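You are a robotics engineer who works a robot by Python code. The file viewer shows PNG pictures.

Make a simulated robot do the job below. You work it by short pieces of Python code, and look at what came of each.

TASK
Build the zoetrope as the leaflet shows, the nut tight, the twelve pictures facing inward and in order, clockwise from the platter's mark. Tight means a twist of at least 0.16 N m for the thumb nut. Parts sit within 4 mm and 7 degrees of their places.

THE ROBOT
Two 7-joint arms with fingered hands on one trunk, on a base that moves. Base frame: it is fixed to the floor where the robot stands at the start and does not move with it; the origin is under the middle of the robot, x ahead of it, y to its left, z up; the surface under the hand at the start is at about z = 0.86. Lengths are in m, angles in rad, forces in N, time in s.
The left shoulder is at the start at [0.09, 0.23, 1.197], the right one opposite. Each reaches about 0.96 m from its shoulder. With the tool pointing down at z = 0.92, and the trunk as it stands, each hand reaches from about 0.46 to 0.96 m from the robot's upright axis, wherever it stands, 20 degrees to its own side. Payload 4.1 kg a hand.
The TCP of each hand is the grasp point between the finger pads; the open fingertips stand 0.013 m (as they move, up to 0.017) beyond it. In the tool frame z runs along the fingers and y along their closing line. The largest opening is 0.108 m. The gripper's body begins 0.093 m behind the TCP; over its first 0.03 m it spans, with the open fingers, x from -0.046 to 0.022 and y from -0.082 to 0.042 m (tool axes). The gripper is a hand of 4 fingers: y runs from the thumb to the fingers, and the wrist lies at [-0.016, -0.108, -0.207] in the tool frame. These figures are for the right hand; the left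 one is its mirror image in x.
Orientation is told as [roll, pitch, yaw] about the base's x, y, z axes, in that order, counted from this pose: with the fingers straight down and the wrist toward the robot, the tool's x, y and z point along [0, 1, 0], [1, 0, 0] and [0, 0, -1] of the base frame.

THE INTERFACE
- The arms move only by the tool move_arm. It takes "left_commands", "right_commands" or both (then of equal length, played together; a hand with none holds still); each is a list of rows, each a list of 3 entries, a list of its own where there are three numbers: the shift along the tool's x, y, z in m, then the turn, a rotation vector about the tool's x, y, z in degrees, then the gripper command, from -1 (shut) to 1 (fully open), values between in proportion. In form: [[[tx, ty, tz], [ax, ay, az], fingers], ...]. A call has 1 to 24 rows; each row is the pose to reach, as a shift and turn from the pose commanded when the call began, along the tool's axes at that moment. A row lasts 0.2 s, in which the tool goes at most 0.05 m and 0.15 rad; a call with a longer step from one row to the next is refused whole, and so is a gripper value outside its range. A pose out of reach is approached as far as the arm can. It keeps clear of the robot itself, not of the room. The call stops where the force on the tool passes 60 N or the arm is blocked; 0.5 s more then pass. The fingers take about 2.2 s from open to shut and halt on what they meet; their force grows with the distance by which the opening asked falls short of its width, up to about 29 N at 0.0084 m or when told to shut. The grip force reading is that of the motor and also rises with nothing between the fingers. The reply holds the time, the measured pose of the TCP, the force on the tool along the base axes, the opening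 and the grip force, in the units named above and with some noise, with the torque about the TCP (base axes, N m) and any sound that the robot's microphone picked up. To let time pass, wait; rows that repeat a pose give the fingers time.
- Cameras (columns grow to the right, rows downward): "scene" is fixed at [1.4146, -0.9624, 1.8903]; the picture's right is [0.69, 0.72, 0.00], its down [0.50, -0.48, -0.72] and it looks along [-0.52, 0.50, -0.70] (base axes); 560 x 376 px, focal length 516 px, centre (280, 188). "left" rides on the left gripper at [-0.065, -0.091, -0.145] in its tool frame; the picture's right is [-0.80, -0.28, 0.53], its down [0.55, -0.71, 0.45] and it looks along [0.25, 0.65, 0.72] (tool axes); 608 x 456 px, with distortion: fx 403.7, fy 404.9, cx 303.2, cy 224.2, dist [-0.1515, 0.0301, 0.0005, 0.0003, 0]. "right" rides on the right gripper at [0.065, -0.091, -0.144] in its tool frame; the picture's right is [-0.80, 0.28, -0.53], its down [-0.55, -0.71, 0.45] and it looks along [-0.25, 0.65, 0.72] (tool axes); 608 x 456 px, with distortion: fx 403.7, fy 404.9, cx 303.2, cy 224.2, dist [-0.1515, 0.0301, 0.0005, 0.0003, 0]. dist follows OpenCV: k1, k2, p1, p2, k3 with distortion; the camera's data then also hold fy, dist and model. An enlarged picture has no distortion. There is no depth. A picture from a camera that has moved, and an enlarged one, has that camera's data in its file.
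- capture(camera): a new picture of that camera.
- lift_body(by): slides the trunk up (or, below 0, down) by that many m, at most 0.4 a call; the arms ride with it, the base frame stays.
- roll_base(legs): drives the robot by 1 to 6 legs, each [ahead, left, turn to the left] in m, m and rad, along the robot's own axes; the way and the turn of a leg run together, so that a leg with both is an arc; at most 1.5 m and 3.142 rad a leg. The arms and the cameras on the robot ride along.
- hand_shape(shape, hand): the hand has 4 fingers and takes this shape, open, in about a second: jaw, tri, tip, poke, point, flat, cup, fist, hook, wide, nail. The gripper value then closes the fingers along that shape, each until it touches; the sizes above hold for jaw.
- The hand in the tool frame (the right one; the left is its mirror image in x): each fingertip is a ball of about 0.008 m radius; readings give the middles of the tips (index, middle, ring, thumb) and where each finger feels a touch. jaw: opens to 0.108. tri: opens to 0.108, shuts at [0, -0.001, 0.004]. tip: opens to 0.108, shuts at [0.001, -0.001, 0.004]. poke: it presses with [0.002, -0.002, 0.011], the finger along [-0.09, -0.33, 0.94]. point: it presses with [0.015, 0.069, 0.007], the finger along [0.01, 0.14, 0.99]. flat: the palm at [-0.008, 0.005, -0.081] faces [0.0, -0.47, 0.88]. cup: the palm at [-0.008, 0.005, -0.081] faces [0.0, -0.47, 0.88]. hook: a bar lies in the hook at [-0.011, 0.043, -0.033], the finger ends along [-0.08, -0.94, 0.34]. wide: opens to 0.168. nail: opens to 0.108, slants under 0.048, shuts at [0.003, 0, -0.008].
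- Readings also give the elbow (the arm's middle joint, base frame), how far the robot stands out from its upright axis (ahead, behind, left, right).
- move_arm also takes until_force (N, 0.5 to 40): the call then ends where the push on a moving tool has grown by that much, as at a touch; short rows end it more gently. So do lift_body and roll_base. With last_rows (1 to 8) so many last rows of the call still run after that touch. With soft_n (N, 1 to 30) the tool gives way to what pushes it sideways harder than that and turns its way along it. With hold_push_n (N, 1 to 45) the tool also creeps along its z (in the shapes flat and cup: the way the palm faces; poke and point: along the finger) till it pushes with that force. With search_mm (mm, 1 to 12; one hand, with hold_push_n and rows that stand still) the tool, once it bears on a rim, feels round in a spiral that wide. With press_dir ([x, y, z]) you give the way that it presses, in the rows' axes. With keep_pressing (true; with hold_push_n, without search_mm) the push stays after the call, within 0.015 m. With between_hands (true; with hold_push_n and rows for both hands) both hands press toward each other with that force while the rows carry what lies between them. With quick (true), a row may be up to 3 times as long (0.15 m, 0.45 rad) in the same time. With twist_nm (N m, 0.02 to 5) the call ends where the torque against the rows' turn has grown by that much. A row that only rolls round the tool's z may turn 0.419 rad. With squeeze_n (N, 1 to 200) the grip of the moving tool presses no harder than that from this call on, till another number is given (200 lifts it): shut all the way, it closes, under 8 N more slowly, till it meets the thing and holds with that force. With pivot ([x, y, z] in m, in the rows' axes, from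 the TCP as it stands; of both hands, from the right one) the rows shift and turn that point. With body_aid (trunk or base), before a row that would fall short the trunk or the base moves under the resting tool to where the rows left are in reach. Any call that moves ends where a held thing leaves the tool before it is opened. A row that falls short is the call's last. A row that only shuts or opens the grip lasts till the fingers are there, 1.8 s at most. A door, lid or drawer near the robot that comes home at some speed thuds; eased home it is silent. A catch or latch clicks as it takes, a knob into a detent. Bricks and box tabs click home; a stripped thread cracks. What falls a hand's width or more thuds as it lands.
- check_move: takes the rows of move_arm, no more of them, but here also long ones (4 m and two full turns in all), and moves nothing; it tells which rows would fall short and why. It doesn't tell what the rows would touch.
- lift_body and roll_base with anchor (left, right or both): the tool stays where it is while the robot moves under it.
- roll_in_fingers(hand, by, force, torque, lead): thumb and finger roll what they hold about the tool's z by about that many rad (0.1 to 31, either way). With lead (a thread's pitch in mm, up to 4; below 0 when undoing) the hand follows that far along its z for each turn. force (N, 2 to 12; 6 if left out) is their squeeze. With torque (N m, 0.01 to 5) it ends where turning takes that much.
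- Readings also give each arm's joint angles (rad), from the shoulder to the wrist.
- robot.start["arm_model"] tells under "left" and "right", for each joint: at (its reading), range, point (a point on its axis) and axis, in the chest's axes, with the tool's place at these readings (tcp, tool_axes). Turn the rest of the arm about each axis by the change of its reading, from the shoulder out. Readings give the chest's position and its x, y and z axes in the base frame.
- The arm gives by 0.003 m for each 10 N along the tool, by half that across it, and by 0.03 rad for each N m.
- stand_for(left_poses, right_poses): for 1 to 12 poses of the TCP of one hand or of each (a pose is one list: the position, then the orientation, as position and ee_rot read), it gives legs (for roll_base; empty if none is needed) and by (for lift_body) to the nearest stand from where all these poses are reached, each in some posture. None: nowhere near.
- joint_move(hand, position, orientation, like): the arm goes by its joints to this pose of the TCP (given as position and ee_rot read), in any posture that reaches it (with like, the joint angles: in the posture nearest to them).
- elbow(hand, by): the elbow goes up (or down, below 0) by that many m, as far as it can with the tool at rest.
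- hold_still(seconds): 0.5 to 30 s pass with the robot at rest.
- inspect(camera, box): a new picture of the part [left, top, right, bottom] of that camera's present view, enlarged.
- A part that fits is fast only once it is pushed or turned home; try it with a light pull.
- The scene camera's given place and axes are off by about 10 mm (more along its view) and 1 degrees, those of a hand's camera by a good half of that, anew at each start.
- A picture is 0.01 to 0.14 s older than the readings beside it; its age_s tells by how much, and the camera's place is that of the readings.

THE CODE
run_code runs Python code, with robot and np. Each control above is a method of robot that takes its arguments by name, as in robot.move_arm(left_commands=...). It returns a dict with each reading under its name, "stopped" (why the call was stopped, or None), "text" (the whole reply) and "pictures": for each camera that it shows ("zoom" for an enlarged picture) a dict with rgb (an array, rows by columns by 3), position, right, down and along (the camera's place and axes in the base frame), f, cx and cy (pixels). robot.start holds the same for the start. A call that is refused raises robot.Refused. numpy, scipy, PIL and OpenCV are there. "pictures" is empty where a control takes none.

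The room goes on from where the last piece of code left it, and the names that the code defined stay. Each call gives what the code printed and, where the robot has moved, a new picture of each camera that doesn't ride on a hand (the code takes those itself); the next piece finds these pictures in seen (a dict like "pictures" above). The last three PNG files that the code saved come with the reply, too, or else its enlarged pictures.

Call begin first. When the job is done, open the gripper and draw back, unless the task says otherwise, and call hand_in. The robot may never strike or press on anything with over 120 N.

Request:
begin()

```text
The code runs in /workdir/runs/start0.
time: 0.0
left_position: [0.6631, -0.1099, 1.1953]
left_ee_rot: [0.001, -0.002, 0.001]
left_contact_force: [-0.4, 0.2, -0.5]
left_torque: [0.01, 0.0, 0.02]
left_gripper_width: 0.1078
left_gripper_force: 0.1
left_shape: jaw
left_fingertips: [[-0.0095, 0.061, 0.0041], [0.01, 0.0615, 0.0041], [0.0286, 0.0617, -0.0002], [0.0071, -0.0614, 0.0019]]
left_joint angles: [1.944, 0.49, -1.278, 1.148, -1.775, 1.468, -2.054]
left_elbow: [0.4429, 0.2283, 1.3503]
right_position: [0.3818, -0.5541, 1.1121]
right_ee_rot: [0.002, -0.002, 0.0]
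right_contact_force: [0.6, -0.3, 0.6]
right_torque: [-0.01, -0.03, -0.02]
right_gripper_width: 0.1076
right_gripper_force: 0.1
right_shape: jaw
right_fingertips: [[0.0089, 0.0622, 0.0044], [-0.0106, 0.0617, 0.0041], [-0.0278, 0.0623, -0.0001], [-0.0069, -0.0603, 0.0021]]
right_joint angles: [-0.447, 1.361, 1.011, 2.304, 1.531, -1.545, 0.459]
right_elbow: [0.0042, -0.616, 1.1243]
trunk travel left (down, up): [-0.675, 0.265]
robot x, y, heading: [-0.0, -0.0011, 0.001]
stands out: [0.745, 0.291, 0.298, 0.699]
chest position: [-0.009, -0.0144, 1.1722]
chest axes: [[1.0, 0.0, 0.0071], [-0.0001, 0.9999, 0.0124], [-0.0071, -0.0124, 0.9999]]
at 0 s; pictures: scene
```

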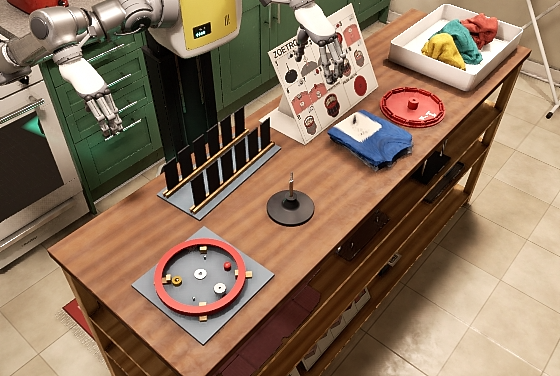

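```python
import numpy as np, json
from PIL import Image
print(robot.start.keys())
print(json.dumps(robot.start['arm_model'],default=str))
def save(p,name):
    Image.fromarray(p['rgb']).save(name)
r=robot.inspect(camera='scene',box=[260,0,400,150]); save(r['pictures']['zoom'],'a.png'); print(r['text'])
r=robot.inspect(camera='scene',box=[130,215,290,345]); save(r['pictures']['zoom'],'b.png')
r=robot.inspect(camera='scene',box=[150,95,325,235]); save(r['pictures']['zoom'],'c.png')
```

```text
dict_keys(['stopped', 'text', 'time', 'left_position', 'left_ee_rot', 'left_contact_force', 'left_torque', 'left_gripper_width', 'left_gripper_force', 'left_shape', 'left_fingertips', 'left_joint angles', 'left_elbow', 'right_position', 'right_ee_rot', 'right_contact_force', 'right_torque', 'right_gripper_width', 'right_gripper_force', 'right_shape', 'right_fingertips', 'right_joint angles', 'right_elbow', 'trunk travel left (down, up)', 'robot x, y, heading', 'stands out', 'chest position', 'chest axes', 'pictures', 'arm_model'])
{"left": {"at": [1.94412, 0.49114, -1.27688, 1.14755, -1.77483, 1.46747, -2.0546], "range": [[-1.15192, 2.96706], [-0.40143, 2.56563], [-2.56563, 2.56563], [0.03491, 2.51327], [-2.86234, 2.86234], [-2.00713, 2.00713], [-3.00197, 3.00197]], "point": [[0.0782, 0.1801, -0.0069], [0.0987, 0.2453, 0.0205], [0.204, 0.2545, 0.0654], [0.4518, 0.2447, 0.1719], [0.5233, 0.1675, 0.2047], [0.5745, -0.0602, 0.2186], [0.607, -0.0612, 0.1743]], "axis": [[-0.002, -0.9589, -0.2836], [-0.3583, -0.2641, 0.8955], [-0.917, -0.0807, -0.3907], [0.3938, -0.0257, -0.9189], [-0.435, 0.8754, -0.2109], [0.7132, 0.478, 0.5128], [-0.5917, 0.0181, 0.806]], "slides": [false, false, false, false, false, false, false], "tcp": [0.6801, -0.0811, 0.0107], "tool_axes": [[-0.0011, 0.9997, -0.0232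], [0.9999, 0.0008, -0.0127], [-0.0127, -0.0232, -0.9997]]}, "right": {"at": [-0.4468, 1.36188, 1.01072, 2.30471, 1.53135, -1.54462, 0.45937], "range": [[-1.15192, 2.96706], [-0.40143, 2.56563], [-2.56563, 2.56563], [0.03491, 2.51327], [-2.86234, 2.86234], [-2.00713, 2.00713], [-3.00197, 3.00197]], "point": [[0.0783, -0.1512, -0.0028], [0.0689, -0.2241, 0.0003], [0.0446, -0.3351, -0.0168], [0.0132, -0.6022, -0.0395], [0.1031, -0.5822, 0.021], [0.2921, -0.538, 0.1513], [0.3246, -0.5389, 0.107]], "axis": [[0.0022, -0.9516, 0.3073], [-0.8989, 0.1328, 0.4176], [-0.2116, -0.9661, -0.1482], [-0.5576, -0.0052, 0.8301], [0.7377, 0.4553, 0.4985], [0.3582, -0.8898, 0.2826], [0.5914, -0.0181, -0.8062]], "slides": [false, false, false, false, false, false, false], "tcp": [0.3976, -0.5265, -0.0573], "tool_axes": [[-0.0007, 0.9997, -0.0229], [0.9999, 0.0004, -0.013], [-0.013, -0.0229, -0.9997]]}}
2.51 times; it has an f, cx and cy of its own
at 0 s; pictures: a.png, b.png, c.png
```

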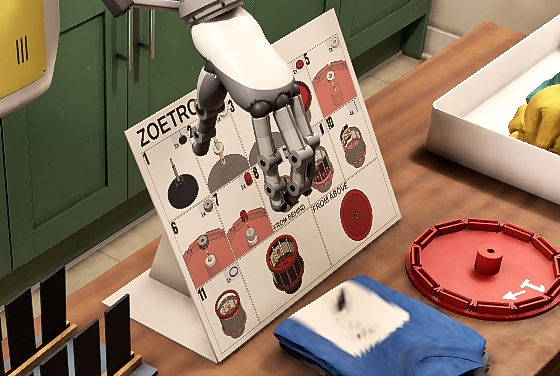

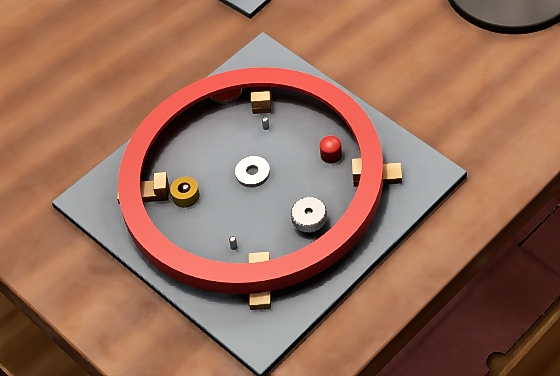

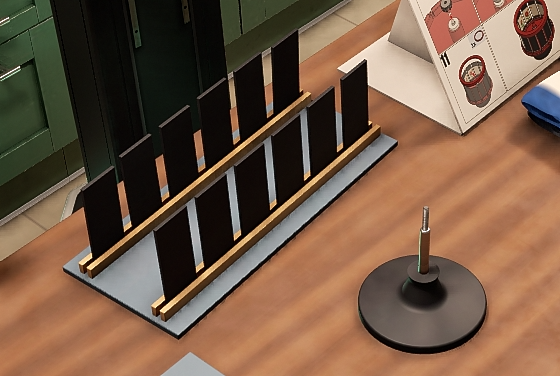

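```python
import cv2
from scipy.spatial.transform import Rotation as Rot
R0=np.array([[0,1,0],[1,0,0],[0,0,-1]],float).T
def rpy2R(rpy): return Rot.from_euler('xyz',rpy).as_matrix()@R0
def R2rpy(R): return Rot.from_matrix(R@R0.T).as_euler('xyz')
def ray(p,u,v):
    if p.get('dist') is not None:
        K=np.array([[p['f'],0,p['cx']],[0,p.get('fy',p['f']),p['cy']],[0,0,1]])
        x,y=cv2.undistortPointsIter(np.array([[[u,v]]],float),K,np.array(p['dist'],float),None,None,(3,50,1e-9))[0,0]
    else:
        x=(u-p['cx'])/p['f']; y=(v-p['cy'])/p.get('fy',p['f'])
    d=np.array(p['along'])+x*np.array(p['right'])+y*np.array(p['down'])
    return np.array(p['position']),d/np.linalg.norm(d)
def onz(p,u,v,z):
    o,d=ray(p,u,v); return o+d*(z-o[2])/d[2]
def proj(p,X):
    X=np.atleast_2d(X)-np.array(p['position'])
    c=np.stack([X@np.array(p['right']),X@np.array(p['down']),X@np.array(p['along'])],1)
    K=np.array([[p['f'],0,p['cx']],[0,p.get('fy',p['f']),p['cy']],[0,0,1]])
    dist=np.array(p['dist'],float) if p.get('dist') is not None else np.zeros(5)
    return cv2.projectPoints(c,np.zeros(3),np.zeros(3),K,dist)[0][:,0]
def tri(obs):
    A=np.zeros((3,3));b=np.zeros(3)
    for p,u,v in obs:
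        o,d=ray(p,u,v);M=np.eye(3)-np.outer(d,d);A+=M;b+=M@o
    X=np.linalg.solve(A,b)
    return X,[np.round(proj(p,X)[0]-[u,v],1) for p,u,v in obs]
np.set_printoptions(precision=4,suppress=True,linewidth=150)
S=robot.start['pictures']['scene']
print({k:v for k,v in S.items() if k!='rgb'})
for n,(u,v) in dict(base=(290,208),platter=(412,108),tray=(200,277),trayA=(132,285),trayB=(204,344),trayC=(274,275),trayD=(204,226),rackA=(157,195),rackB=(199,220),rackC=(281,148),leafA=(306,145),leafB=(378,86),tableA=(49,250),tableB=(531,50),tableC=(414,10)).items():
    print(n,onz(S,u,v,0.86))
r=robot.capture(camera='left'); print(r['pictures'].keys()); L=r['pictures']['left']; save(L,'a.png');print({k:v for k,v in L.items() if k!='rgb'})
r=robot.capture(camera='right'); save(r['pictures']['right'],'b.png')
r=robot.inspect(camera='scene',box=[370,75,455,135]); save(r['pictures']['zoom'],'c.png')
```

```text
{'position': array([ 1.4146, -0.9624,  1.8903]), 'right': array([0.6906, 0.7233, 0.    ]), 'down': array([ 0.5031, -0.4803, -0.7184]), 'along': array([-0.5196,  0.4961, -0.6956]), 'f': 516.5, 'cx': 280.0, 'cy': 188.0, 'age_s': 0.1}
base [ 0.7214 -0.2624  0.86  ]
platter [0.6722 0.3694 0.86  ]
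tray [ 0.7358 -0.5835  0.86  ]
trayA [ 0.6417 -0.716   0.86  ]
trayB [ 0.8848 -0.6862  0.86  ]
trayC [ 0.8558 -0.4492  0.86  ]
trayD [ 0.6104 -0.4746  0.86  ]
rackA [ 0.4253 -0.4989  0.86  ]
rackB [ 0.5839 -0.4711  0.86  ]
rackC [ 0.5175 -0.1016  0.86  ]
leafA [ 0.561  -0.0347  0.86  ]
leafB [0.5067 0.3925 0.86  ]
tableA [ 0.4024 -0.8109  0.86  ]
tableB [0.7632 1.034  0.86  ]
tableC [0.233  0.9907 0.86  ]
dict_keys(['left'])
{'position': array([ 0.5715, -0.1753,  1.3381]), 'right': array([-0.2826, -0.7966, -0.5344]), 'down': array([-0.7053,  0.5501, -0.447 ]), 'along': array([ 0.6501,  0.2505, -0.7174]), 'f': 403.7, 'cx': 303.2, 'cy': 224.2, 'fy': 404.9, 'dist': array([-0.1515,  0.0301,  0.0005,  0.0003,  0.    ]), 'model': 'radial', 'age_s': 0.088}
at 0 s; pictures: a.png, b.png, c.png
```

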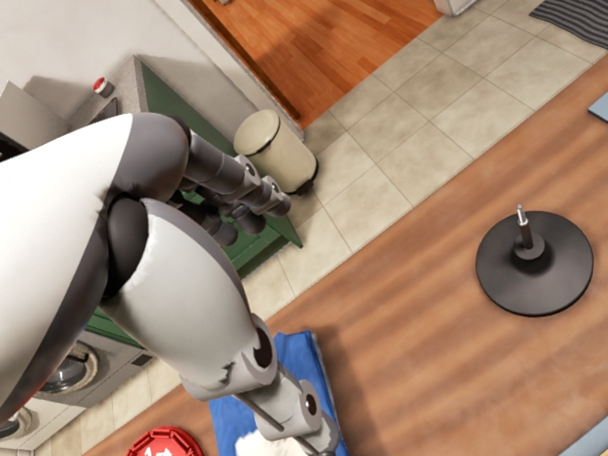

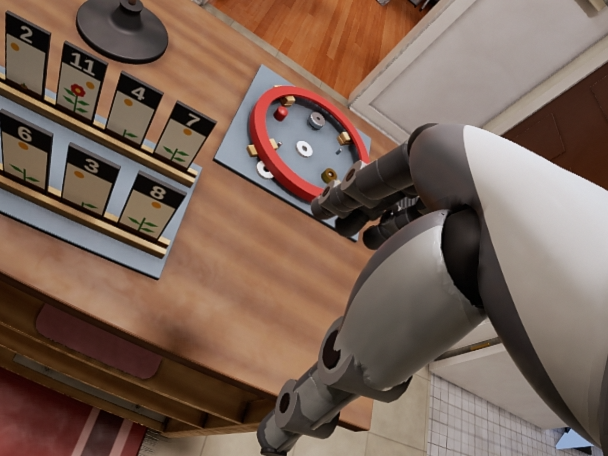

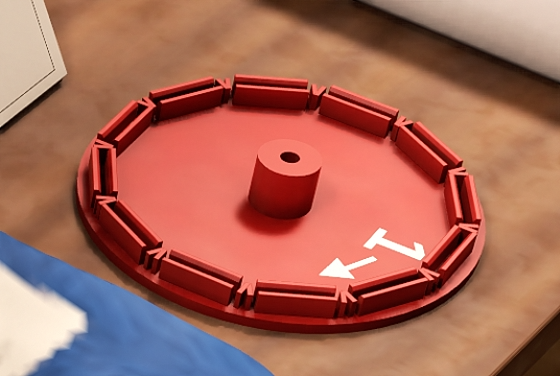

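```python
st=dict(robot.start)
G={'left':1.0,'right':1.0}
def upd(r):
    global st
    st={**st,**{k:v for k,v in r.items() if k!='pictures'}}
    return r
def pose(h):
    return np.array(st[h+'_position'],float),rpy2R(st[h+'_ee_rot'])
def brief(h,r=None):
    r=r or st
    print(h,'t',r['time'],'p',np.array(r[h+'_position']),'rot',np.array(r[h+'_ee_rot']),'F',np.array(r[h+'_contact_force']),'T',np.array(r[h+'_torque']),'w',r[h+'_gripper_width'],'gf',r[h+'_gripper_force'],'stop',r.get('stopped'))
def rows_to(h,pos,R,grip=None,v=0.04,w=0.12,hold=0,ease=False):
    p0,Rc=pose(h)
    pos=p0 if pos is None else np.array(pos,float)
    R=Rc if R is None else R
    d=Rc.T@(pos-p0); rv=Rot.from_matrix(Rc.T@R).as_rotvec()
    n=max(1,int(np.ceil(np.linalg.norm(d)/v)),int(np.ceil(np.linalg.norm(rv)/w)))
    g=G[h] if grip is None else grip
    rows=[[list(map(float,d*i/n)),list(map(float,np.degrees(rv)*i/n)),float(g)] for i in range(1,n+1)]
    return rows+[rows[-1]]*hold
def send(h,rows,**kw):
    r=robot.move_arm(**{h+'_commands':rows},**kw); G[h]=rows[-1][2]
    return upd(r)
def go(h,pos=None,R=None,grip=None,v=0.04,w=0.12,hold=0,quiet=False,**kw):
    p0,Rc=pose(h)
    pos=p0 if pos is None else np.array(pos,float); R=Rc if R is None else R
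    for it in range(8):
        rows=rows_to(h,pos,R,grip,v,w,hold)
        r=send(h,rows[:24],**kw)
        if len(rows)<=24 or r['stopped']: break
    if not quiet or r['stopped']: brief(h)
    return r
def chk(h,pos,R):
    rows=rows_to(h,pos,R,v=0.2,w=0.6)
    return robot.check_move(**{h+'_commands':rows})
def cap(c,name=None):
    p=robot.capture(camera=c)['pictures'][c]
    if name: save(p,name)
    return p
def zoom(c,box,name=None):
    p=robot.inspect(camera=c,box=[int(round(b)) for b in box])['pictures']['zoom']
    if name: save(p,name)
    return p
print(chk('left',[0.55,0.25,1.32],R0)['text'])
r=go('left',[0.62,-0.05,1.32],R0)
r=go('left',[0.55,0.3,1.32],R0)
print(r['text'],r['pictures'].keys())
z=zoom('scene',[262,0,385,150],'a.png')
```

```text
every row is in reach
left fingertips at the last pose, as now bent (base frame): [[0.612, 0.242, 1.314], [0.613, 0.261, 1.314], [0.613, 0.279, 1.318], [0.49, 0.258, 1.316]]
left t 2.0 p [ 0.6237 -0.0492  1.3193] rot [ 0.003 -0.002  0.001] F [-0.1 -0.1 -0.2] T [0.01 0.   0.01] w 0.1078 gf 0.0 stop None
left t 4.4 p [0.5478 0.3011 1.3166] rot [ 0.001  0.    -0.001] F [0.1 0.  0.8] T [ 0.02 -0.05  0.02] w 0.1078 gf 0.0 stop None
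time: 4.4
left_position: [0.5478, 0.3011, 1.3166]
left_ee_rot: [0.001, 0.0, -0.001]
left_contact_force: [0.1, 0.0, 0.8]
left_torque: [0.02, -0.05, 0.02]
left_gripper_width: 0.1078
left_gripper_force: 0.0
left_shape: jaw
left_fingertips: [[-0.0095, 0.061, 0.0041], [0.01, 0.0615, 0.0041], [0.0286, 0.0617, -0.0002], [0.0071, -0.0614, 0.0019]]
left_joint angles: [1.805, 1.484, -1.051, 1.618, -1.494, 1.602, -2.552]
left_elbow: [0.2524, 0.5446, 1.3464]
right_position: [0.3819, -0.5555, 1.1111]
right_ee_rot: [0.004, -0.002, 0.0]
right_contact_force: [0.6, -0.6, 0.4]
right_torque: [0.03, 0.0, 0.01]
right_gripper_width: 0.1076
right_gripper_force: 0.1
right_shape: jaw
right_fingertips: [[0.0089, 0.0622, 0.0044], [-0.0106, 0.0617, 0.0041], [-0.0278, 0.0623, -0.0001], [-0.0069, -0.0603, 0.0021]]
right_joint angles: [-0.447, 1.358, 1.005, 2.297, 1.529, -1.541, 0.452]
right_elbow: [0.0063, -0.6153, 1.1216]
left joints allow a turn about the tool's z of: [0.349, -2.094]
trunk travel left (down, up): [-0.675, 0.265]
robot x, y, heading: [-0.0, -0.0011, 0.001]
stands out: [0.629, 0.291, 0.601, 0.697]
chest position: [-0.0076, -0.0144, 1.1727]
chest axes: [[1.0, 0.0, 0.0076], [-0.0001, 0.9999, 0.0112], [-0.0076, -0.0112, 0.9999]] dict_keys([])
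at 4 s; pictures: scene, a.png
```

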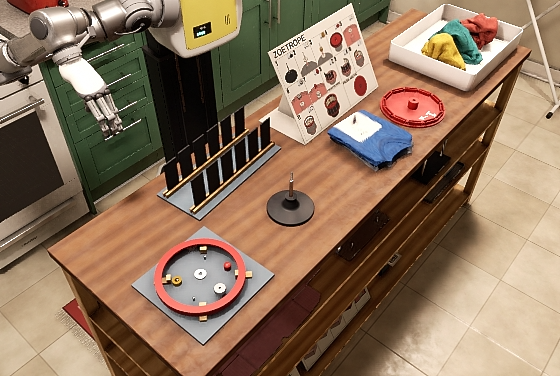

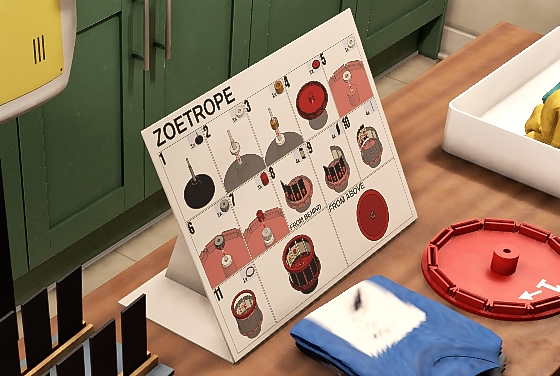

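```python
# corners in scene px
cs=np.array([[141,131],[350,8],[417,214],[235,364]],float)
cs=(cs-[280,188])/(376/150)+[323.5,75]
print(cs)
W,H=2000,1450
Hm=cv2.getPerspectiveTransform(cs.astype('f4'),np.array([[0,0],[W,0],[W,H],[0,H]],'f4'))
S=seen['scene']
canvas=np.zeros((H,W,3),np.uint8)
for cy in (25,70,115):
  for cx in (300,355):
    z=zoom('scene',[cx-42,cy-28 if cy>28 else 0,cx+42,cy+28 if cy>28 else 56])
    # map zoom px -> scene px
    pts=np.array([[0,0],[559,0],[559,375],[0,375]],float)
    sp=np.array([proj(S,ray(z,*q)[0]+ray(z,*q)[1])[0] for q in pts])
    Hz=cv2.getPerspectiveTransform(pts.astype('f4'),sp.astype('f4'))
    im=cv2.warpPerspective(z['rgb'],Hm@Hz,(W,H),flags=cv2.INTER_CUBIC)
    m=cv2.warpPerspective(np.ones((376,560),np.uint8),Hm@Hz,(W,H),flags=cv2.INTER_NEAREST)
    m=cv2.erode(m,np.ones((9,9),np.uint8))
    canvas[m>0]=im[m>0]
print(z['f'])
Image.fromarray(canvas).save('a.png')
```

```text
[[268.0479  52.2606]
 [351.4255   3.1915]
 [378.1543  85.3723]
 [305.5479 145.2128]]
3443.5
at 4 s; pictures: a.png
```

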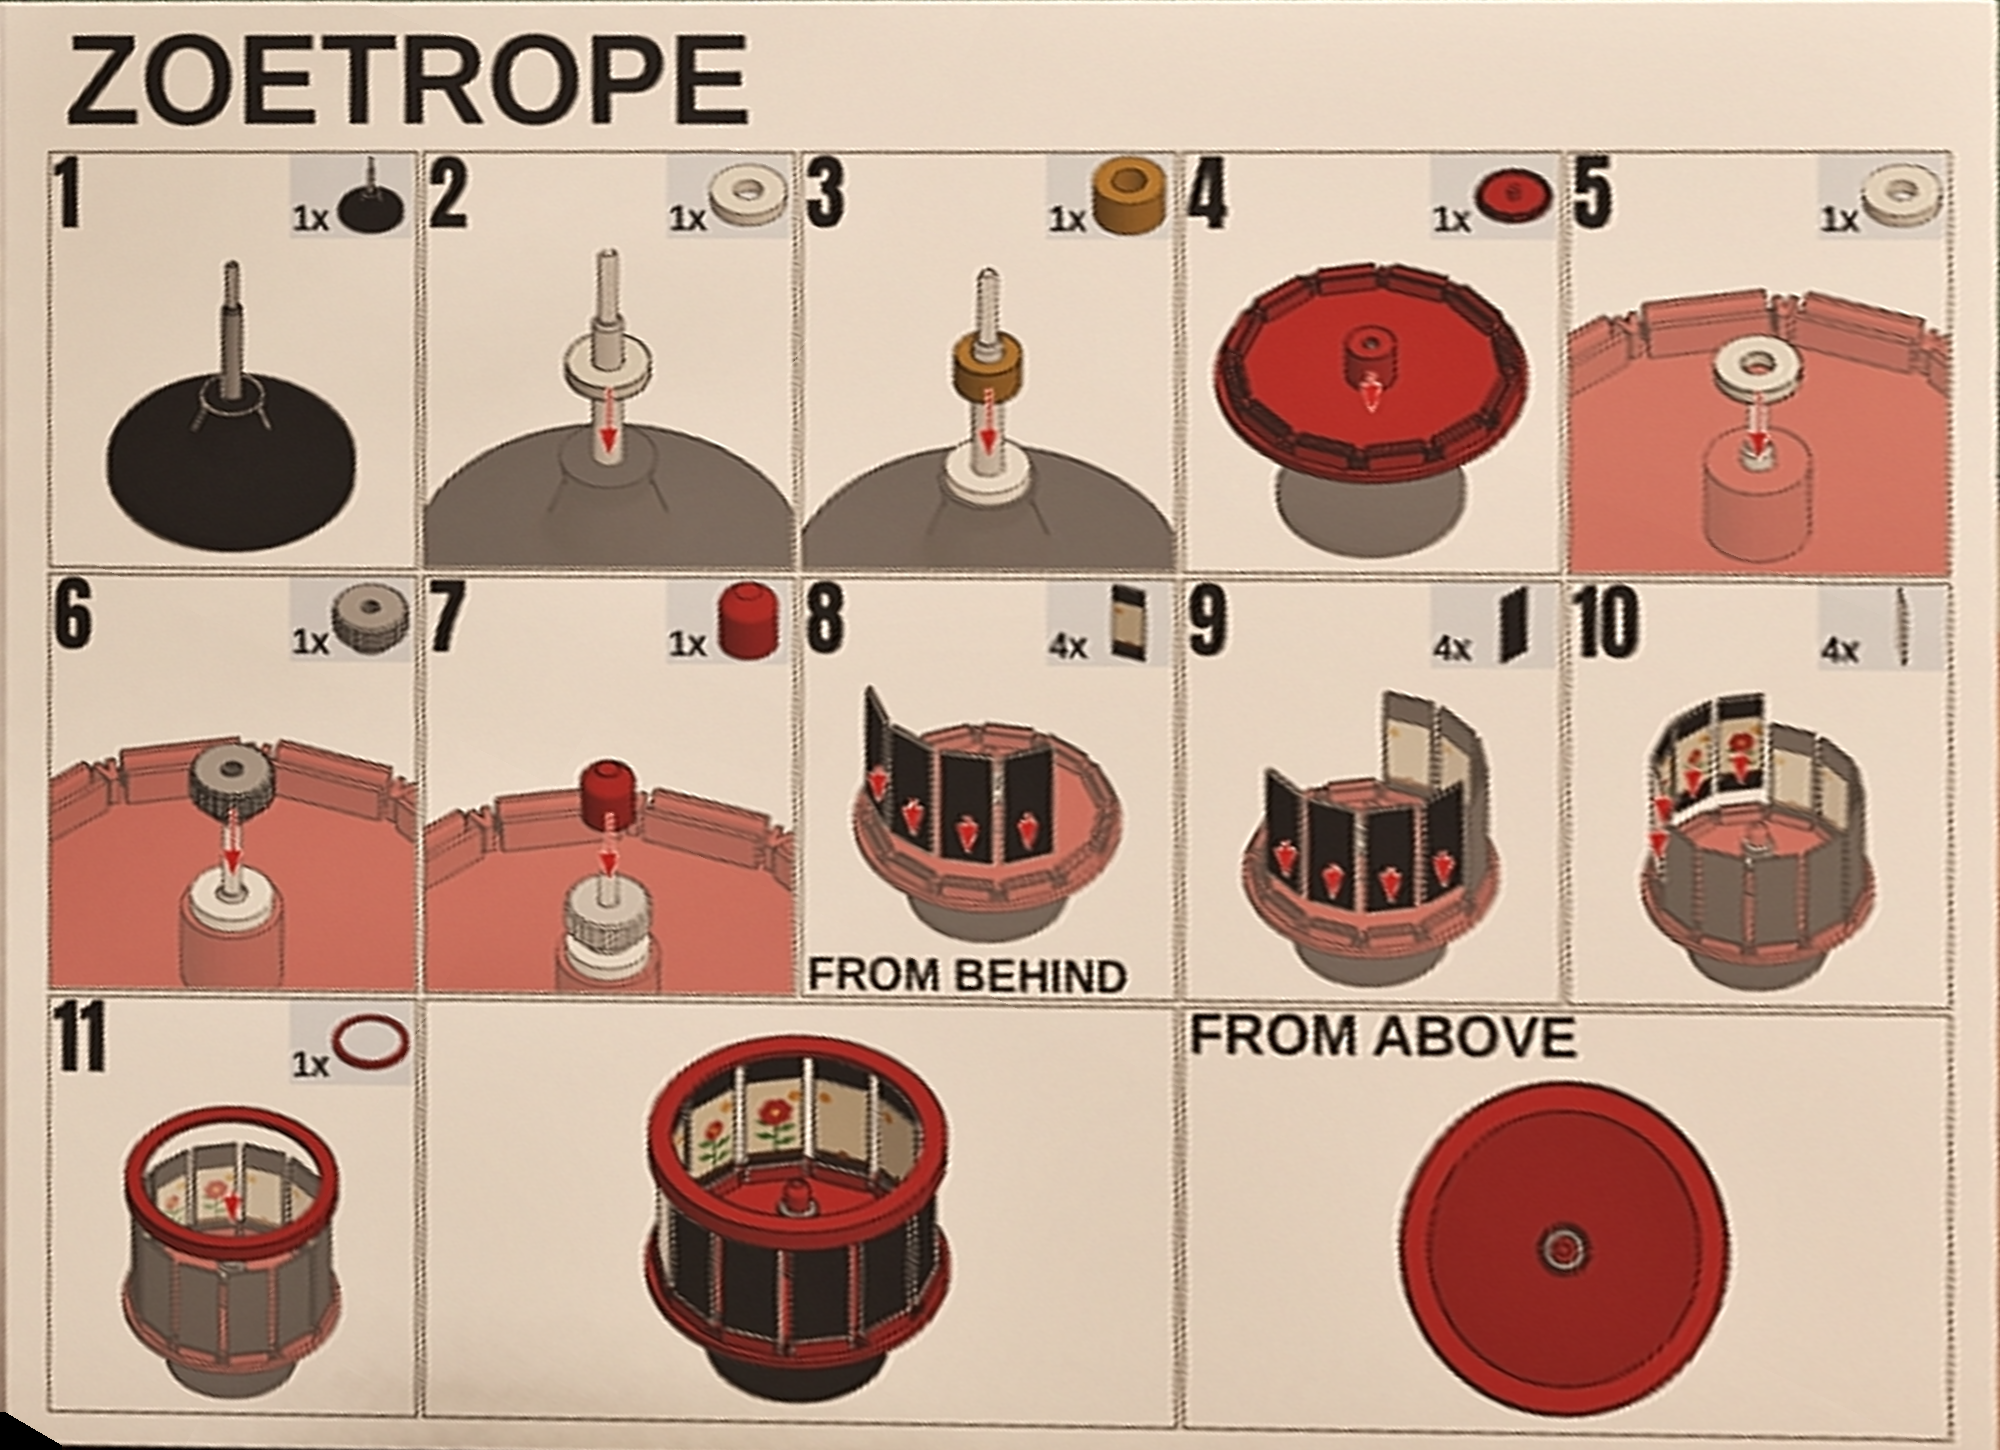

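```python
def Rz(a): return Rot.from_euler('z',a,degrees=True).as_matrix()
def Ry(a): return Rot.from_euler('y',a,degrees=True).as_matrix()
def Rx(a): return Rot.from_euler('x',a,degrees=True).as_matrix()
PIC={}
def shot(h,key,name=None,box=None):
    r=robot.capture(camera=h) if box is None else robot.inspect(camera=h,box=[int(round(b)) for b in box])
    p=r['pictures'][h if box is None else 'zoom']
    p['hand']=h; p['tcp']=pose(h); PIC[key]=p
    if name: save(p,name)
    return p
r=robot.capture(camera='right'); print(r['text'], r.keys())
go('right',[0.5,-0.66,1.1],R0)
go('right',[0.65,-0.67,1.02],R0,hold=2)
p=shot('right','t1','a.png')
```

```text
taken dict_keys(['stopped', 'text', 'taken', 'pictures'])
right t 5.7 p [ 0.5008 -0.6579  1.1014] rot [0.003 0.005 0.001] F [-0.2 -0.8 -0.1] T [0.01 0.01 0.  ] w 0.1076 gf 0.1 stop None
right t 8.2 p [ 0.6479 -0.6714  1.0191] rot [-0.006 -0.001  0.001] F [ 0.5 -0.4  0.3] T [0.03 0.   0.  ] w 0.1077 gf 0.1 stop None
at 8 s; pictures: scene, a.png
```

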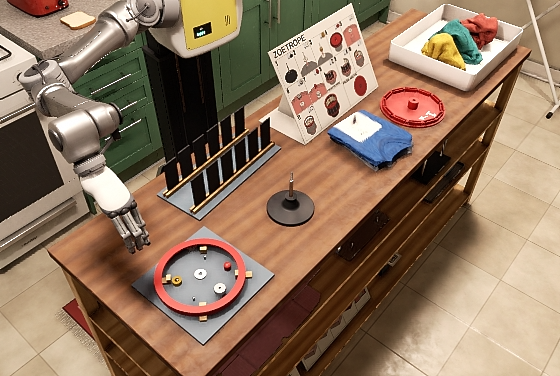

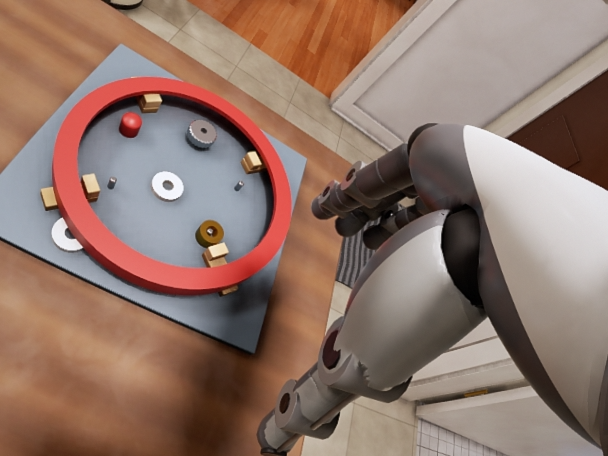

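```python
p=shot('right','t1a','a.png',[20,140,180,280])
p=shot('right','t1b','b.png',[100,80,280,215])
p=shot('right','t1c','c.png',[150,180,290,305])
```

```text
at 8 s; pictures: a.png, b.png, c.png
```

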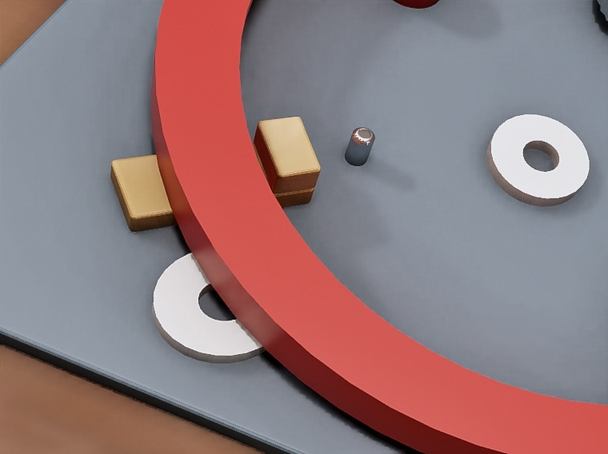

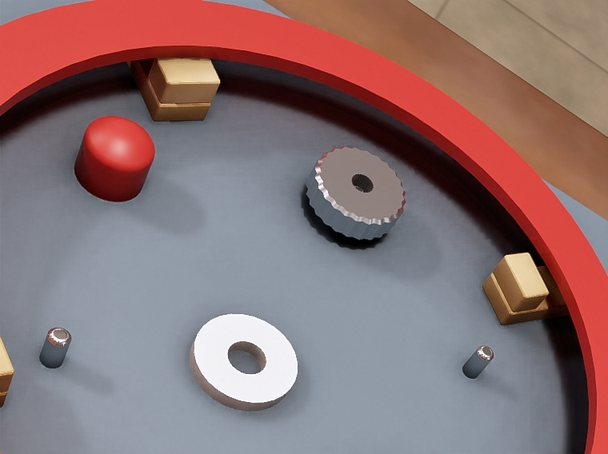

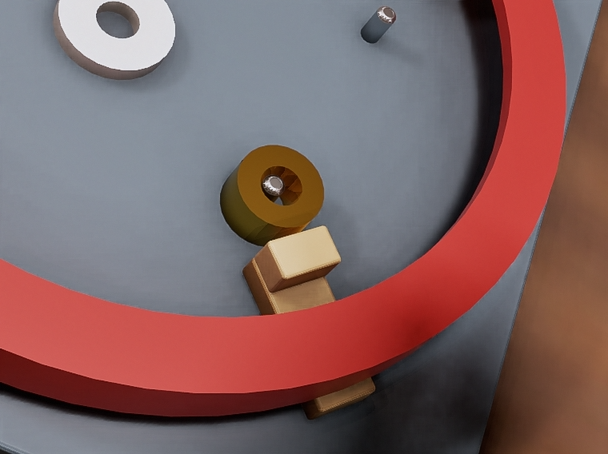

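```python
import time
p=PIC['t1']
for n,(u,v,z) in dict(w1=(168,185,0.869),w2=(68,233,0.869),nut=(203,131,0.88),cap=(131,118,0.885),sp=(210,231,0.88),peg1=(113,180,0.877),peg2=(241,183,0.877),c1=(121,44,0.864),c2=(307,158,0.864),c3=(254,352,0.864)).items():
    print(n,onz(p,u,v,z))
CAM={'right':dict(t=np.array([0.065,-0.091,-0.144])),'left':dict(t=np.array([-0.065,-0.091,-0.145]))}
def camtool(p):
    P,R=p['tcp']; return R.T@(p['position']-P), R.T@np.stack([p['right'],p['down'],p['along']],1)
print(camtool(p))
CAM['right']['t'],CAM['right']['R']=camtool(p)
def lookpose(h,X,R,dist,uv=(190,200)):
    # TCP position so that X appears at uv at distance dist
    d=np.array([(uv[0]-303.2)/403.7,(uv[1]-224.2)/404.9,1.]); d/=np.linalg.norm(d)
    return np.array(X)-R@(CAM[h]['t']+CAM[h]['R']@d*dist)
W1=onz(p,168,185,0.869)
for R in [Rz(45)@R0,Rz(90)@R0,Rz(-45)@R0,Ry(25)@R0,Rz(45)@Ry(30)@R0,Rz(45)@Ry(-25)@R0]:
    P=lookpose('right',W1,R,0.32); print(P,chk('right',P,R)['text'][:200])
```

```text
w1 [ 0.7713 -0.5787  0.869 ]
w2 [ 0.6849 -0.5416  0.869 ]
nut [ 0.8389 -0.5744  0.88  ]
cap [ 0.7964 -0.52    0.885 ]
sp [ 0.748  -0.6296  0.88  ]
peg1 [ 0.7393 -0.5426  0.877 ]
peg2 [ 0.8147 -0.6316  0.877 ]
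c1 [ 0.8899 -0.4496  0.864 ]
c2 [ 0.9178 -0.6833  0.864 ]
c3 [ 0.6827 -0.7109  0.864 ]
(array([ 0.0666, -0.0912, -0.1443]), array([[-0.7979, -0.5491, -0.2486],
       [ 0.2825, -0.7049,  0.6507],
       [-0.5325,  0.449 ,  0.7175]]))
[ 0.7511 -0.6965  0.9831] right hand would fall short: row 2 (row 2: the arm is stretched; short by 0.052 m and 0.367 rad; no clear posture reaches the last pose from here; it does with the base 0.2 m ahead and 0.0 to the left
[ 0.8404 -0.6763  0.9831] right hand would fall short: row 1, 2, 3 (row 1: the arm is stretched; short by 0.006 m and 0.035 rad; no clear posture reaches the last pose from here; it does with the base 0.212 m ahead and -0.212 
[ 0.6534 -0.5586  0.9831] every row is in reach
right fingertips at the last pose, as now bent (base frame): [[0.706, -0.594, 0.979], [0.693, -0.608, 0.979], [0.68, -0.62, 0.983], [0.608, -0.518, 0.981]]
[ 0.7311 -0.6478  1.0136] right hand would fall short: row 1 (row 1: the arm is stretched; short by 0.025 m and 0.122 rad; no clear posture reaches the last pose from here; it does with the base 0.071 m ahead and -0.071 to the
[ 0.8007 -0.647   1.0166] right hand would fall short: row 1, 2 (row 1: the arm is stretched; short by 0.01 m and 0.052 rad; no clear posture reaches the last pose from here; it does with the base 0.2 m ahead and 0.0 to the le
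[ 0.7235 -0.7242  0.9312] right hand would fall short: row 2 (row 2: the arm is stretched; short by 0.055 m and 0.384 rad; no clear posture reaches the last pose from here; it does with the base 0.141 m ahead and -0.141 to the
at 8 s; pictures: scene
```

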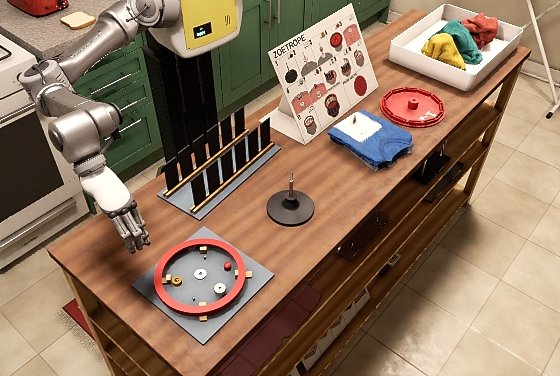

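```python
go('right',[0.6,-0.5,1.12],R0)
r=upd(robot.roll_base(legs=[[0.0,-0.3,0.0]])); print(r['text'])
```

```text
right t 10.4 p [ 0.6021 -0.4971  1.1193] rot [ 0.002 -0.006 -0.002] F [-0.3 -0.3  0.4] T [-0.01  0.    0.01] w 0.1077 gf 0.1 stop None
time: 12.9
left_position: [0.5464, 0.0046, 1.3162]
left_ee_rot: [0.001, 0.003, -0.002]
left_contact_force: [1.1, 0.1, 0.4]
left_torque: [0.02, 0.01, 0.0]
left_gripper_width: 0.1078
left_gripper_force: 0.1
left_shape: jaw
left_fingertips: [[-0.0095, 0.061, 0.0041], [0.01, 0.0615, 0.0041], [0.0286, 0.0617, -0.0002], [0.0071, -0.0614, 0.0019]]
left_joint angles: [1.817, 1.435, -1.061, 1.59, -1.515, 1.614, -2.539]
left_elbow: [0.2692, 0.2357, 1.3502]
right_position: [0.5998, -0.7964, 1.1185]
right_ee_rot: [0.0, -0.006, -0.004]
right_contact_force: [0.1, -0.6, 0.0]
right_torque: [0.02, -0.02, 0.02]
right_gripper_width: 0.1077
right_gripper_force: 0.0
right_shape: jaw
right_fingertips: [[0.0089, 0.0622, 0.0044], [-0.0106, 0.0617, 0.0041], [-0.0278, 0.0623, -0.0001], [-0.0069, -0.0603, 0.0021]]
right_joint angles: [0.714, 1.478, -0.326, 1.88, 1.339, -1.365, 0.559]
right_elbow: [0.2082, -0.8969, 1.1845]
trunk travel left (down, up): [-0.675, 0.265]
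robot x, y, heading: [0.0019, -0.2961, -0.004]
stands out: [0.683, 0.293, 0.603, 0.676]
chest position: [-0.02, -0.298, 1.1714]
chest axes: [[0.9999, -0.003, 0.0166], [0.003, 1.0, 0.0014], [-0.0166, -0.0013, 0.9999]]
at 13 s; pictures: scene
```

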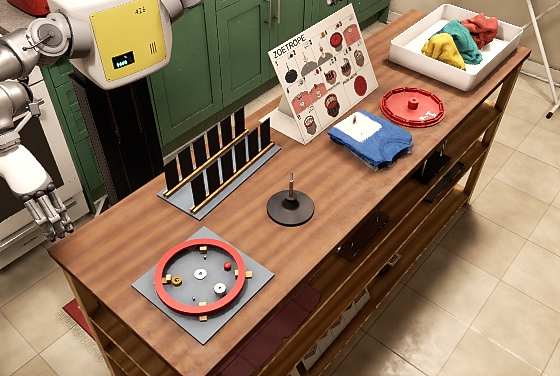

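```python
views=[]
for R,dist,uv in [(R0,0.33,(170,200)),(Rz(40)@R0,0.36,(170,190)),(Rz(80)@R0,0.36,(190,190)),(Rz(-40)@R0,0.36,(170,190)),(Ry(25)@R0,0.33,(190,190)),(Rz(45)@Ry(25)@R0,0.33,(230,150)),(Rz(-40)@Ry(25)@R0,0.33,(170,190)),(Rz(20)@R0,0.33,(150,300))]:
    P=lookpose('right',W1,R,dist,uv); print(P,chk('right',P,R)['text'][:160].split('\n')[0]); views.append((P,R))
```

```text
[ 0.6749 -0.6602  0.9958] every row is in reach
[ 0.7363 -0.7222  1.0162] every row is in reach
[ 0.8222 -0.7165  1.0111] right hand would fall short: row 3 (row 3: the arm is stretched; short by 0.049 m and 0.262 rad; no clear posture reaches the last pose from here; it does with 
[ 0.6238 -0.5691  1.0162] every row is in reach
[ 0.7228 -0.6522  1.0221] every row is in reach
[ 0.7536 -0.6891  1.01  ] every row is in reach
[ 0.6855 -0.6186  1.0233] every row is in reach
[ 0.7572 -0.639   1.0297] every row is in reach
at 13 s; pictures: scene
```

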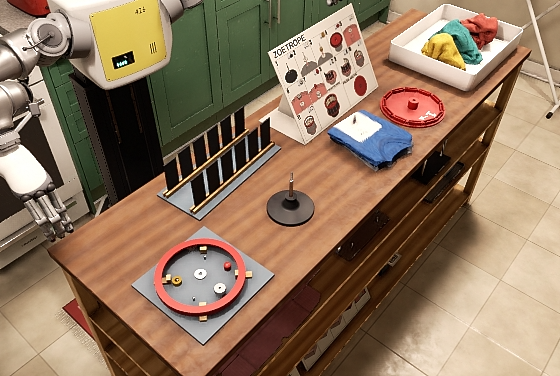

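```python
def box_at(p,X,half):
    u,v=proj(p,X)[0]; hw=half; hh=half*0.75
    u=np.clip(u,hw,608-hw); v=np.clip(v,hh,456-hh)
    return [u-hw,v-hh,u+hw,v+hh]
def still(t=0.5): return upd(robot.hold_still(seconds=t))
def mosaic(ims,name,cols=3,scale=1):
    ims=[i['rgb'] if isinstance(i,dict) else i for i in ims]
    h=max(i.shape[0] for i in ims); w=max(i.shape[1] for i in ims)
    rows=(len(ims)+cols-1)//cols
    M=np.zeros((rows*h,cols*w,3),np.uint8)
    for k,i in enumerate(ims): M[k//cols*h:k//cols*h+i.shape[0],k%cols*w:k%cols*w+i.shape[1]]=i
    if scale!=1: M=cv2.resize(M,None,fx=scale,fy=scale,interpolation=cv2.INTER_AREA)
    Image.fromarray(M).save(name)
views[2]=(lookpose('right',W1,Rz(60)@R0,0.36,(150,150)),Rz(60)@R0)
keys=[]
for i in [0,1,2,5,4,6,3,7]:
    P,R=views[i]
    go('right',P,R); still()
    p=shot('right',f'c{i}'); shot('right',f'c{i}z',None,box_at(p,W1+[0.01,0,0],100)); keys.append(f'c{i}z')
mosaic([PIC[k] for k in keys],'a.png',3)
```

```text
right t 15.0 p [ 0.6733 -0.657   0.9933] rot [-0.009  0.004  0.003] F [-0.2 -1.   0. ] T [0.02 0.02 0.02] w 0.1077 gf 0.0 stop None
right t 17.1 p [ 0.7371 -0.7254  1.0165] rot [0.011 0.    0.701] F [ 0.2  0.3 -0.1] T [0.02 0.02 0.  ] w 0.1077 gf 0.0 stop None
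right t 18.9 p [ 0.786  -0.7446  1.0039] rot [-0.028 -0.009  0.958] F [-0.8  0.1 -0.2] T [ 0.03  0.04 -0.03] w 0.1081 gf 0.1 stop None
right t 20.7 p [ 0.7608 -0.6943  1.0142] rot [0.011 0.439 0.796] F [ 0.1  0.  -0.6] T [-0.02  0.   -0.01] w 0.1081 gf 0.0 stop None
right t 23.1 p [ 0.7215 -0.6537  1.0222] rot [0.001 0.449 0.008] F [ 0.4 -0.3 -0.4] T [0.   0.01 0.01] w 0.1081 gf 0.1 stop None
right t 25.3 p [ 0.6844 -0.6179  1.0213] rot [ 0.006  0.438 -0.704] F [ 0.7 -0.8  0.7] T [-0.01  0.01 -0.01] w 0.1081 gf 0.0 stop None
right t 28.9 p [ 0.6225 -0.568   1.0166] rot [ 0.     0.001 -0.698] F [-0.5 -0.5 -1.4] T [-0.01 -0.09 -0.01] w 0.1081 gf 0.1 stop None
right t 31.7 p [ 0.7583 -0.6375  1.0291] rot [ 0.001 -0.008  0.351] F [-0.6 -0.3  0.2] T [-0.01 -0.03 -0.03] w 0.1081 gf 0.0 stop None
at 32 s; pictures: scene, a.png
```

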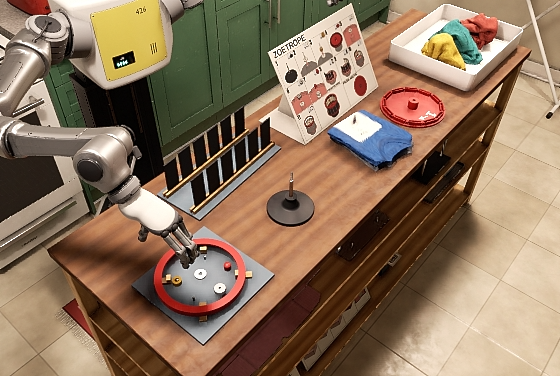

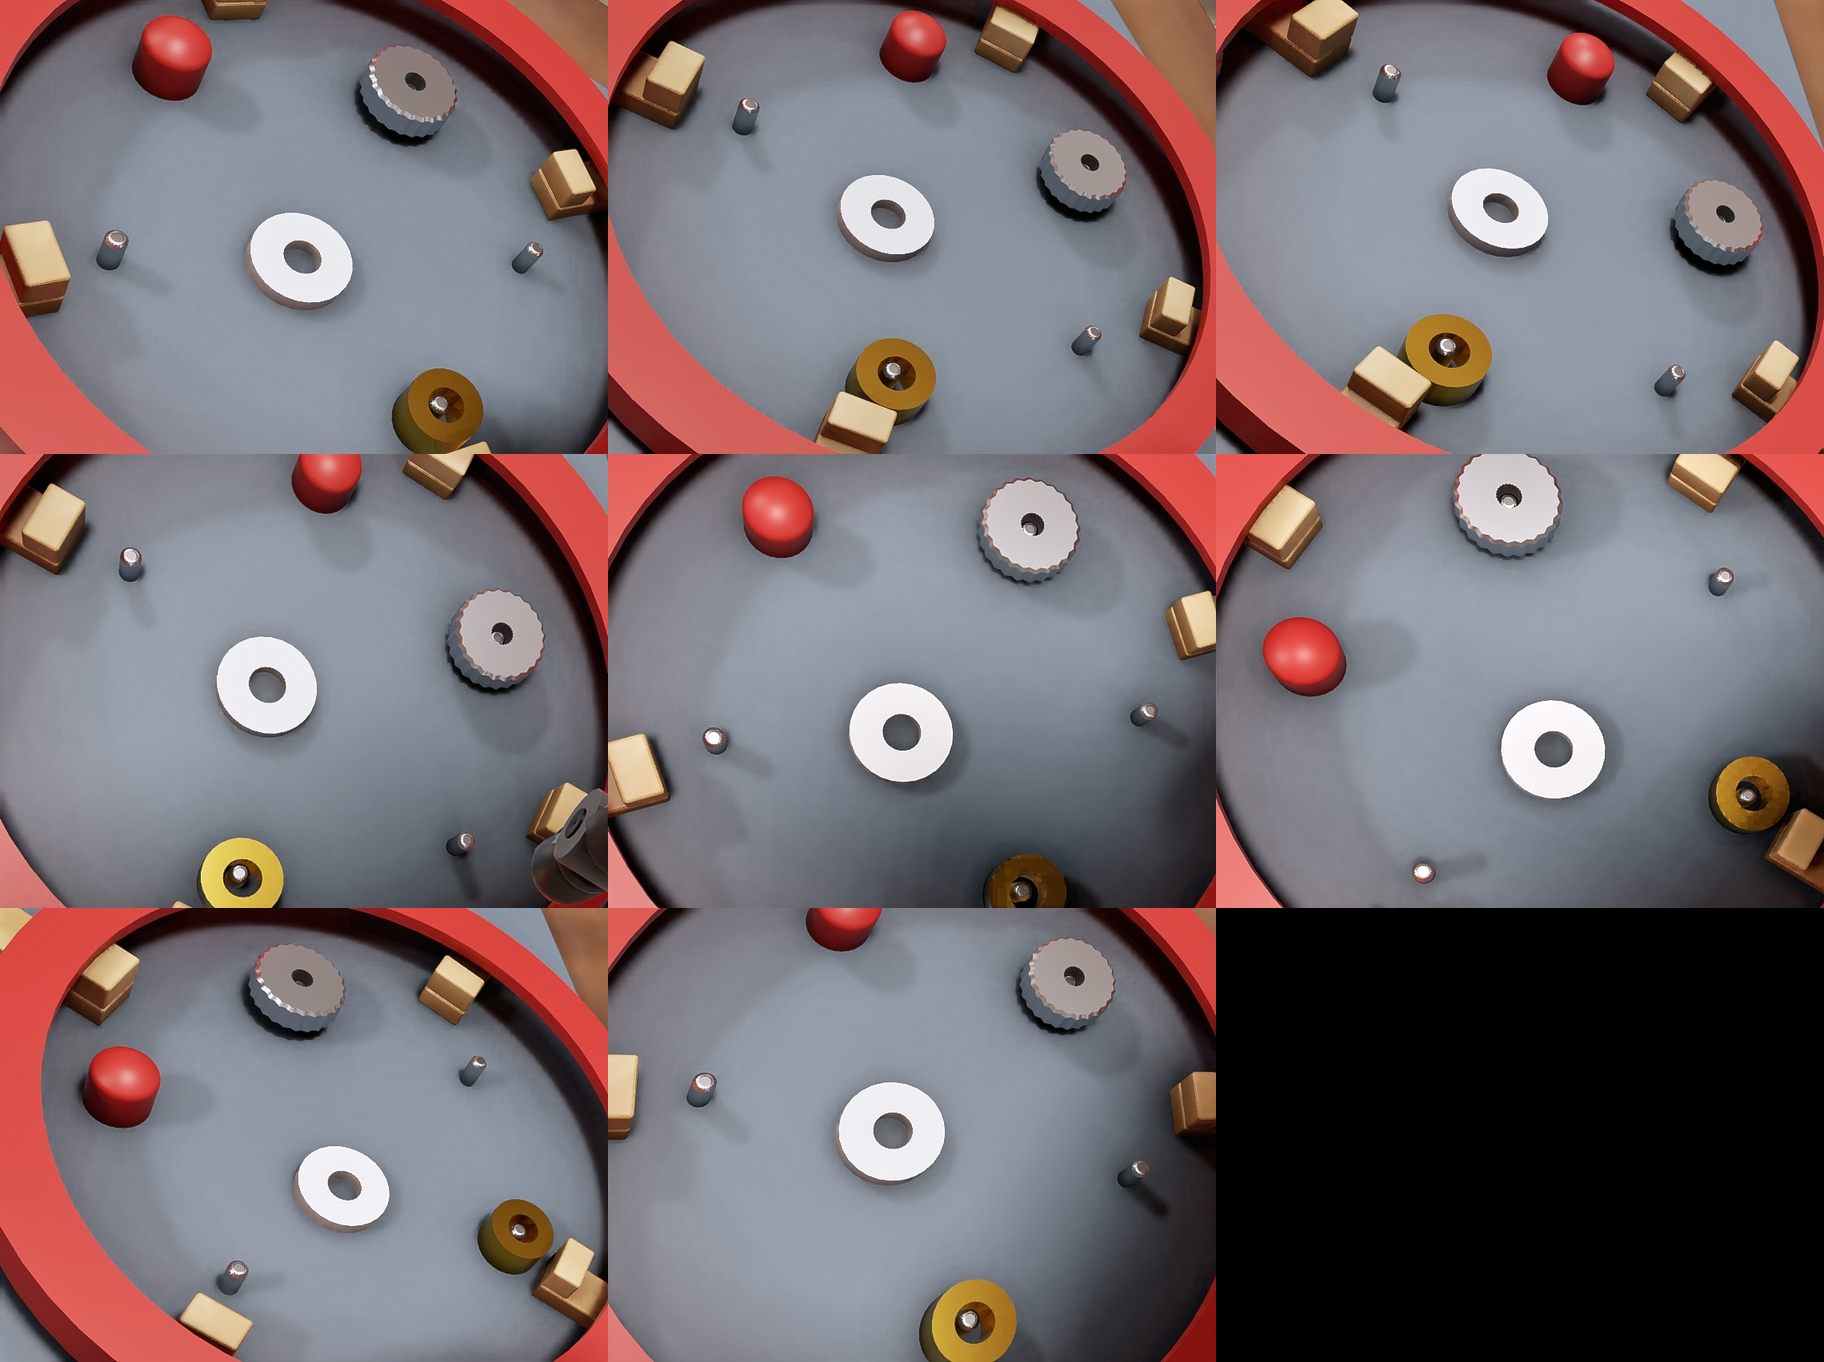

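```python
from scipy.optimize import least_squares
raw=[[(302,257),(415,81),(117,238),(535,249),(440,403)],
[(888,213),(1090,162),(750,105),(1093,332),(893,369)],
[(1500,208),(1725,213),(1391,71),(1677,372),(1448,346)],
[(267,684),(502,633),(131,555),(466,841),(239,873)],
[(901,732),(1032,524),(714,737),(1148,711),(1020,890)],
[(1553,749),(1508,495),(1423,872),(1723,576),(1747,796)],
[(344,1185),(302,977),(238,1269),(478,1063),(519,1230)],
[(893,1130),(1074,976),(706,1082),(1140,1168),(969,1320)]]
OBS={'right':[],'left':[]}
names=['w1','nut','peg1','peg2','peg3']
for k,(key,pts) in enumerate(zip(keys,raw)):
    for n,(u,v) in zip(names,pts): OBS['right'].append((key,n,u-k%3*608,v-k//3*454))
print(PIC['c0z']['rgb'].shape,{k:v for k,v in PIC['c0z'].items() if k!='rgb'},PIC['c0']['along'])
DELTA={'right':np.zeros(6),'left':np.zeros(6),'scene':np.zeros(6)}
def cor(p,d=None):
    d=DELTA[p.get('hand','scene')] if d is None else d
    Rc=np.stack([p['right'],p['down'],p['along']],1)
    R2=Rc@Rot.from_rotvec(d[3:]).as_matrix()
    q=dict(p); q.update(position=np.array(p['position'])+Rc@d[:3],right=R2[:,0],down=R2[:,1],along=R2[:,2]); return q
def bundle(h):
    ob=OBS[h]; ns=sorted(set(o[1] for o in ob))
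    X0=[tri([(PIC[k],u,v) for k,n,u,v in ob if n==m])[0] for m in ns]
    def res(x):
        X=dict(zip(ns,x[6:].reshape(-1,3))); out=[]
        C={k:cor(PIC[k],x[:6]) for k in set(o[0] for o in ob)}
        for k,n,u,v in ob:
            q=C[k]; out+=list((proj(q,X[n])[0]-[u,v])/q['f']*np.linalg.norm(X[n]-q['position'])*1000)
        return np.array(out+list(x[:3]/0.005*0.3)+list(x[3:6]/0.01*0.3))
    x0=np.concatenate([np.zeros(6),np.ravel(X0)])
    print('before',np.sqrt(np.mean(res(x0)**2)))
    s=least_squares(res,x0,x_scale=0.001)
    print('after',np.sqrt(np.mean(s.fun**2)),s.x[:6]); 
    print('sd',np.sqrt(np.diag(np.linalg.inv(s.jac.T@s.jac)))[:9]*np.sqrt(np.mean(s.fun**2)))
    DELTA[h]=s.x[:6]
    X=dict(zip(ns,s.x[6:].reshape(-1,3)))
    for n in ns: print(n,X[n])
    return X,s
X,s=bundle('right'); print(s.fun[:-6].reshape(8,-1).round(2))
```

```text
(454, 608, 3) {'position': array([ 0.584 , -0.5915,  1.136 ]), 'right': array([ 0.2867, -0.7923,  0.5385]), 'down': array([-0.7042, -0.5554, -0.4423]), 'along': array([ 0.6496, -0.2524, -0.7172]), 'f': 1145.8, 'cx': 670.9, 'cy': 333.9, 'age_s': 0.097, 'hand': 'right', 'tcp': (array([ 0.6735, -0.6569,  0.9933]), array([[-0.003,  1.   , -0.004],
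       [ 1.   ,  0.003, -0.009],
       [-0.009, -0.004, -1.   ]]))} [ 0.6496 -0.2524 -0.7172]
before 2.1059359419045394
after 0.5492632618029734 [-0.0046 -0.0023 -0.0159 -0.0086  0.0098 -0.0161]
sd [0.0015 0.0016 0.0008 0.0048 0.0044 0.0023 0.0004 0.0003 0.0008]
nut [ 0.8316 -0.5702  0.8855]
peg1 [ 0.732  -0.5377  0.8804]
peg2 [ 0.8089 -0.6284  0.8805]
peg3 [ 0.7431 -0.6267  0.8809]
w1 [ 0.7624 -0.5747  0.8743]
[[-0.17 -0.08 -0.34 -0.2  -0.17  0.2  -0.4  -0.03 -0.08  0.25]
 [ 0.59  1.46  0.52  1.28  0.54  1.17  0.62  1.53  0.58  1.35]
 [ 0.19 -0.81 -0.03 -0.43 -0.04 -0.76  0.1  -0.55 -0.03 -0.93]
 [ 0.04 -0.09 -0.11 -0.06  0.19  0.11 -0.2  -0.36  0.07 -0.39]
 [-1.02 -0.41 -0.98 -0.38 -1.15 -0.49 -1.03 -0.41 -0.62 -0.02]
 [ 0.48  0.37  0.81  0.27  0.32 -0.06  0.82  0.51  0.41  0.41]
 [-0.02 -0.36  0.03 -0.6   0.18 -0.55 -0.01 -0.84 -0.38 -0.22]
 [ 0.02  0.2  -0.09 -0.2  -0.19  0.32  0.03 -0.06  0.43 -0.09]]
at 32 s; pictures: none, as the robot has not moved
```

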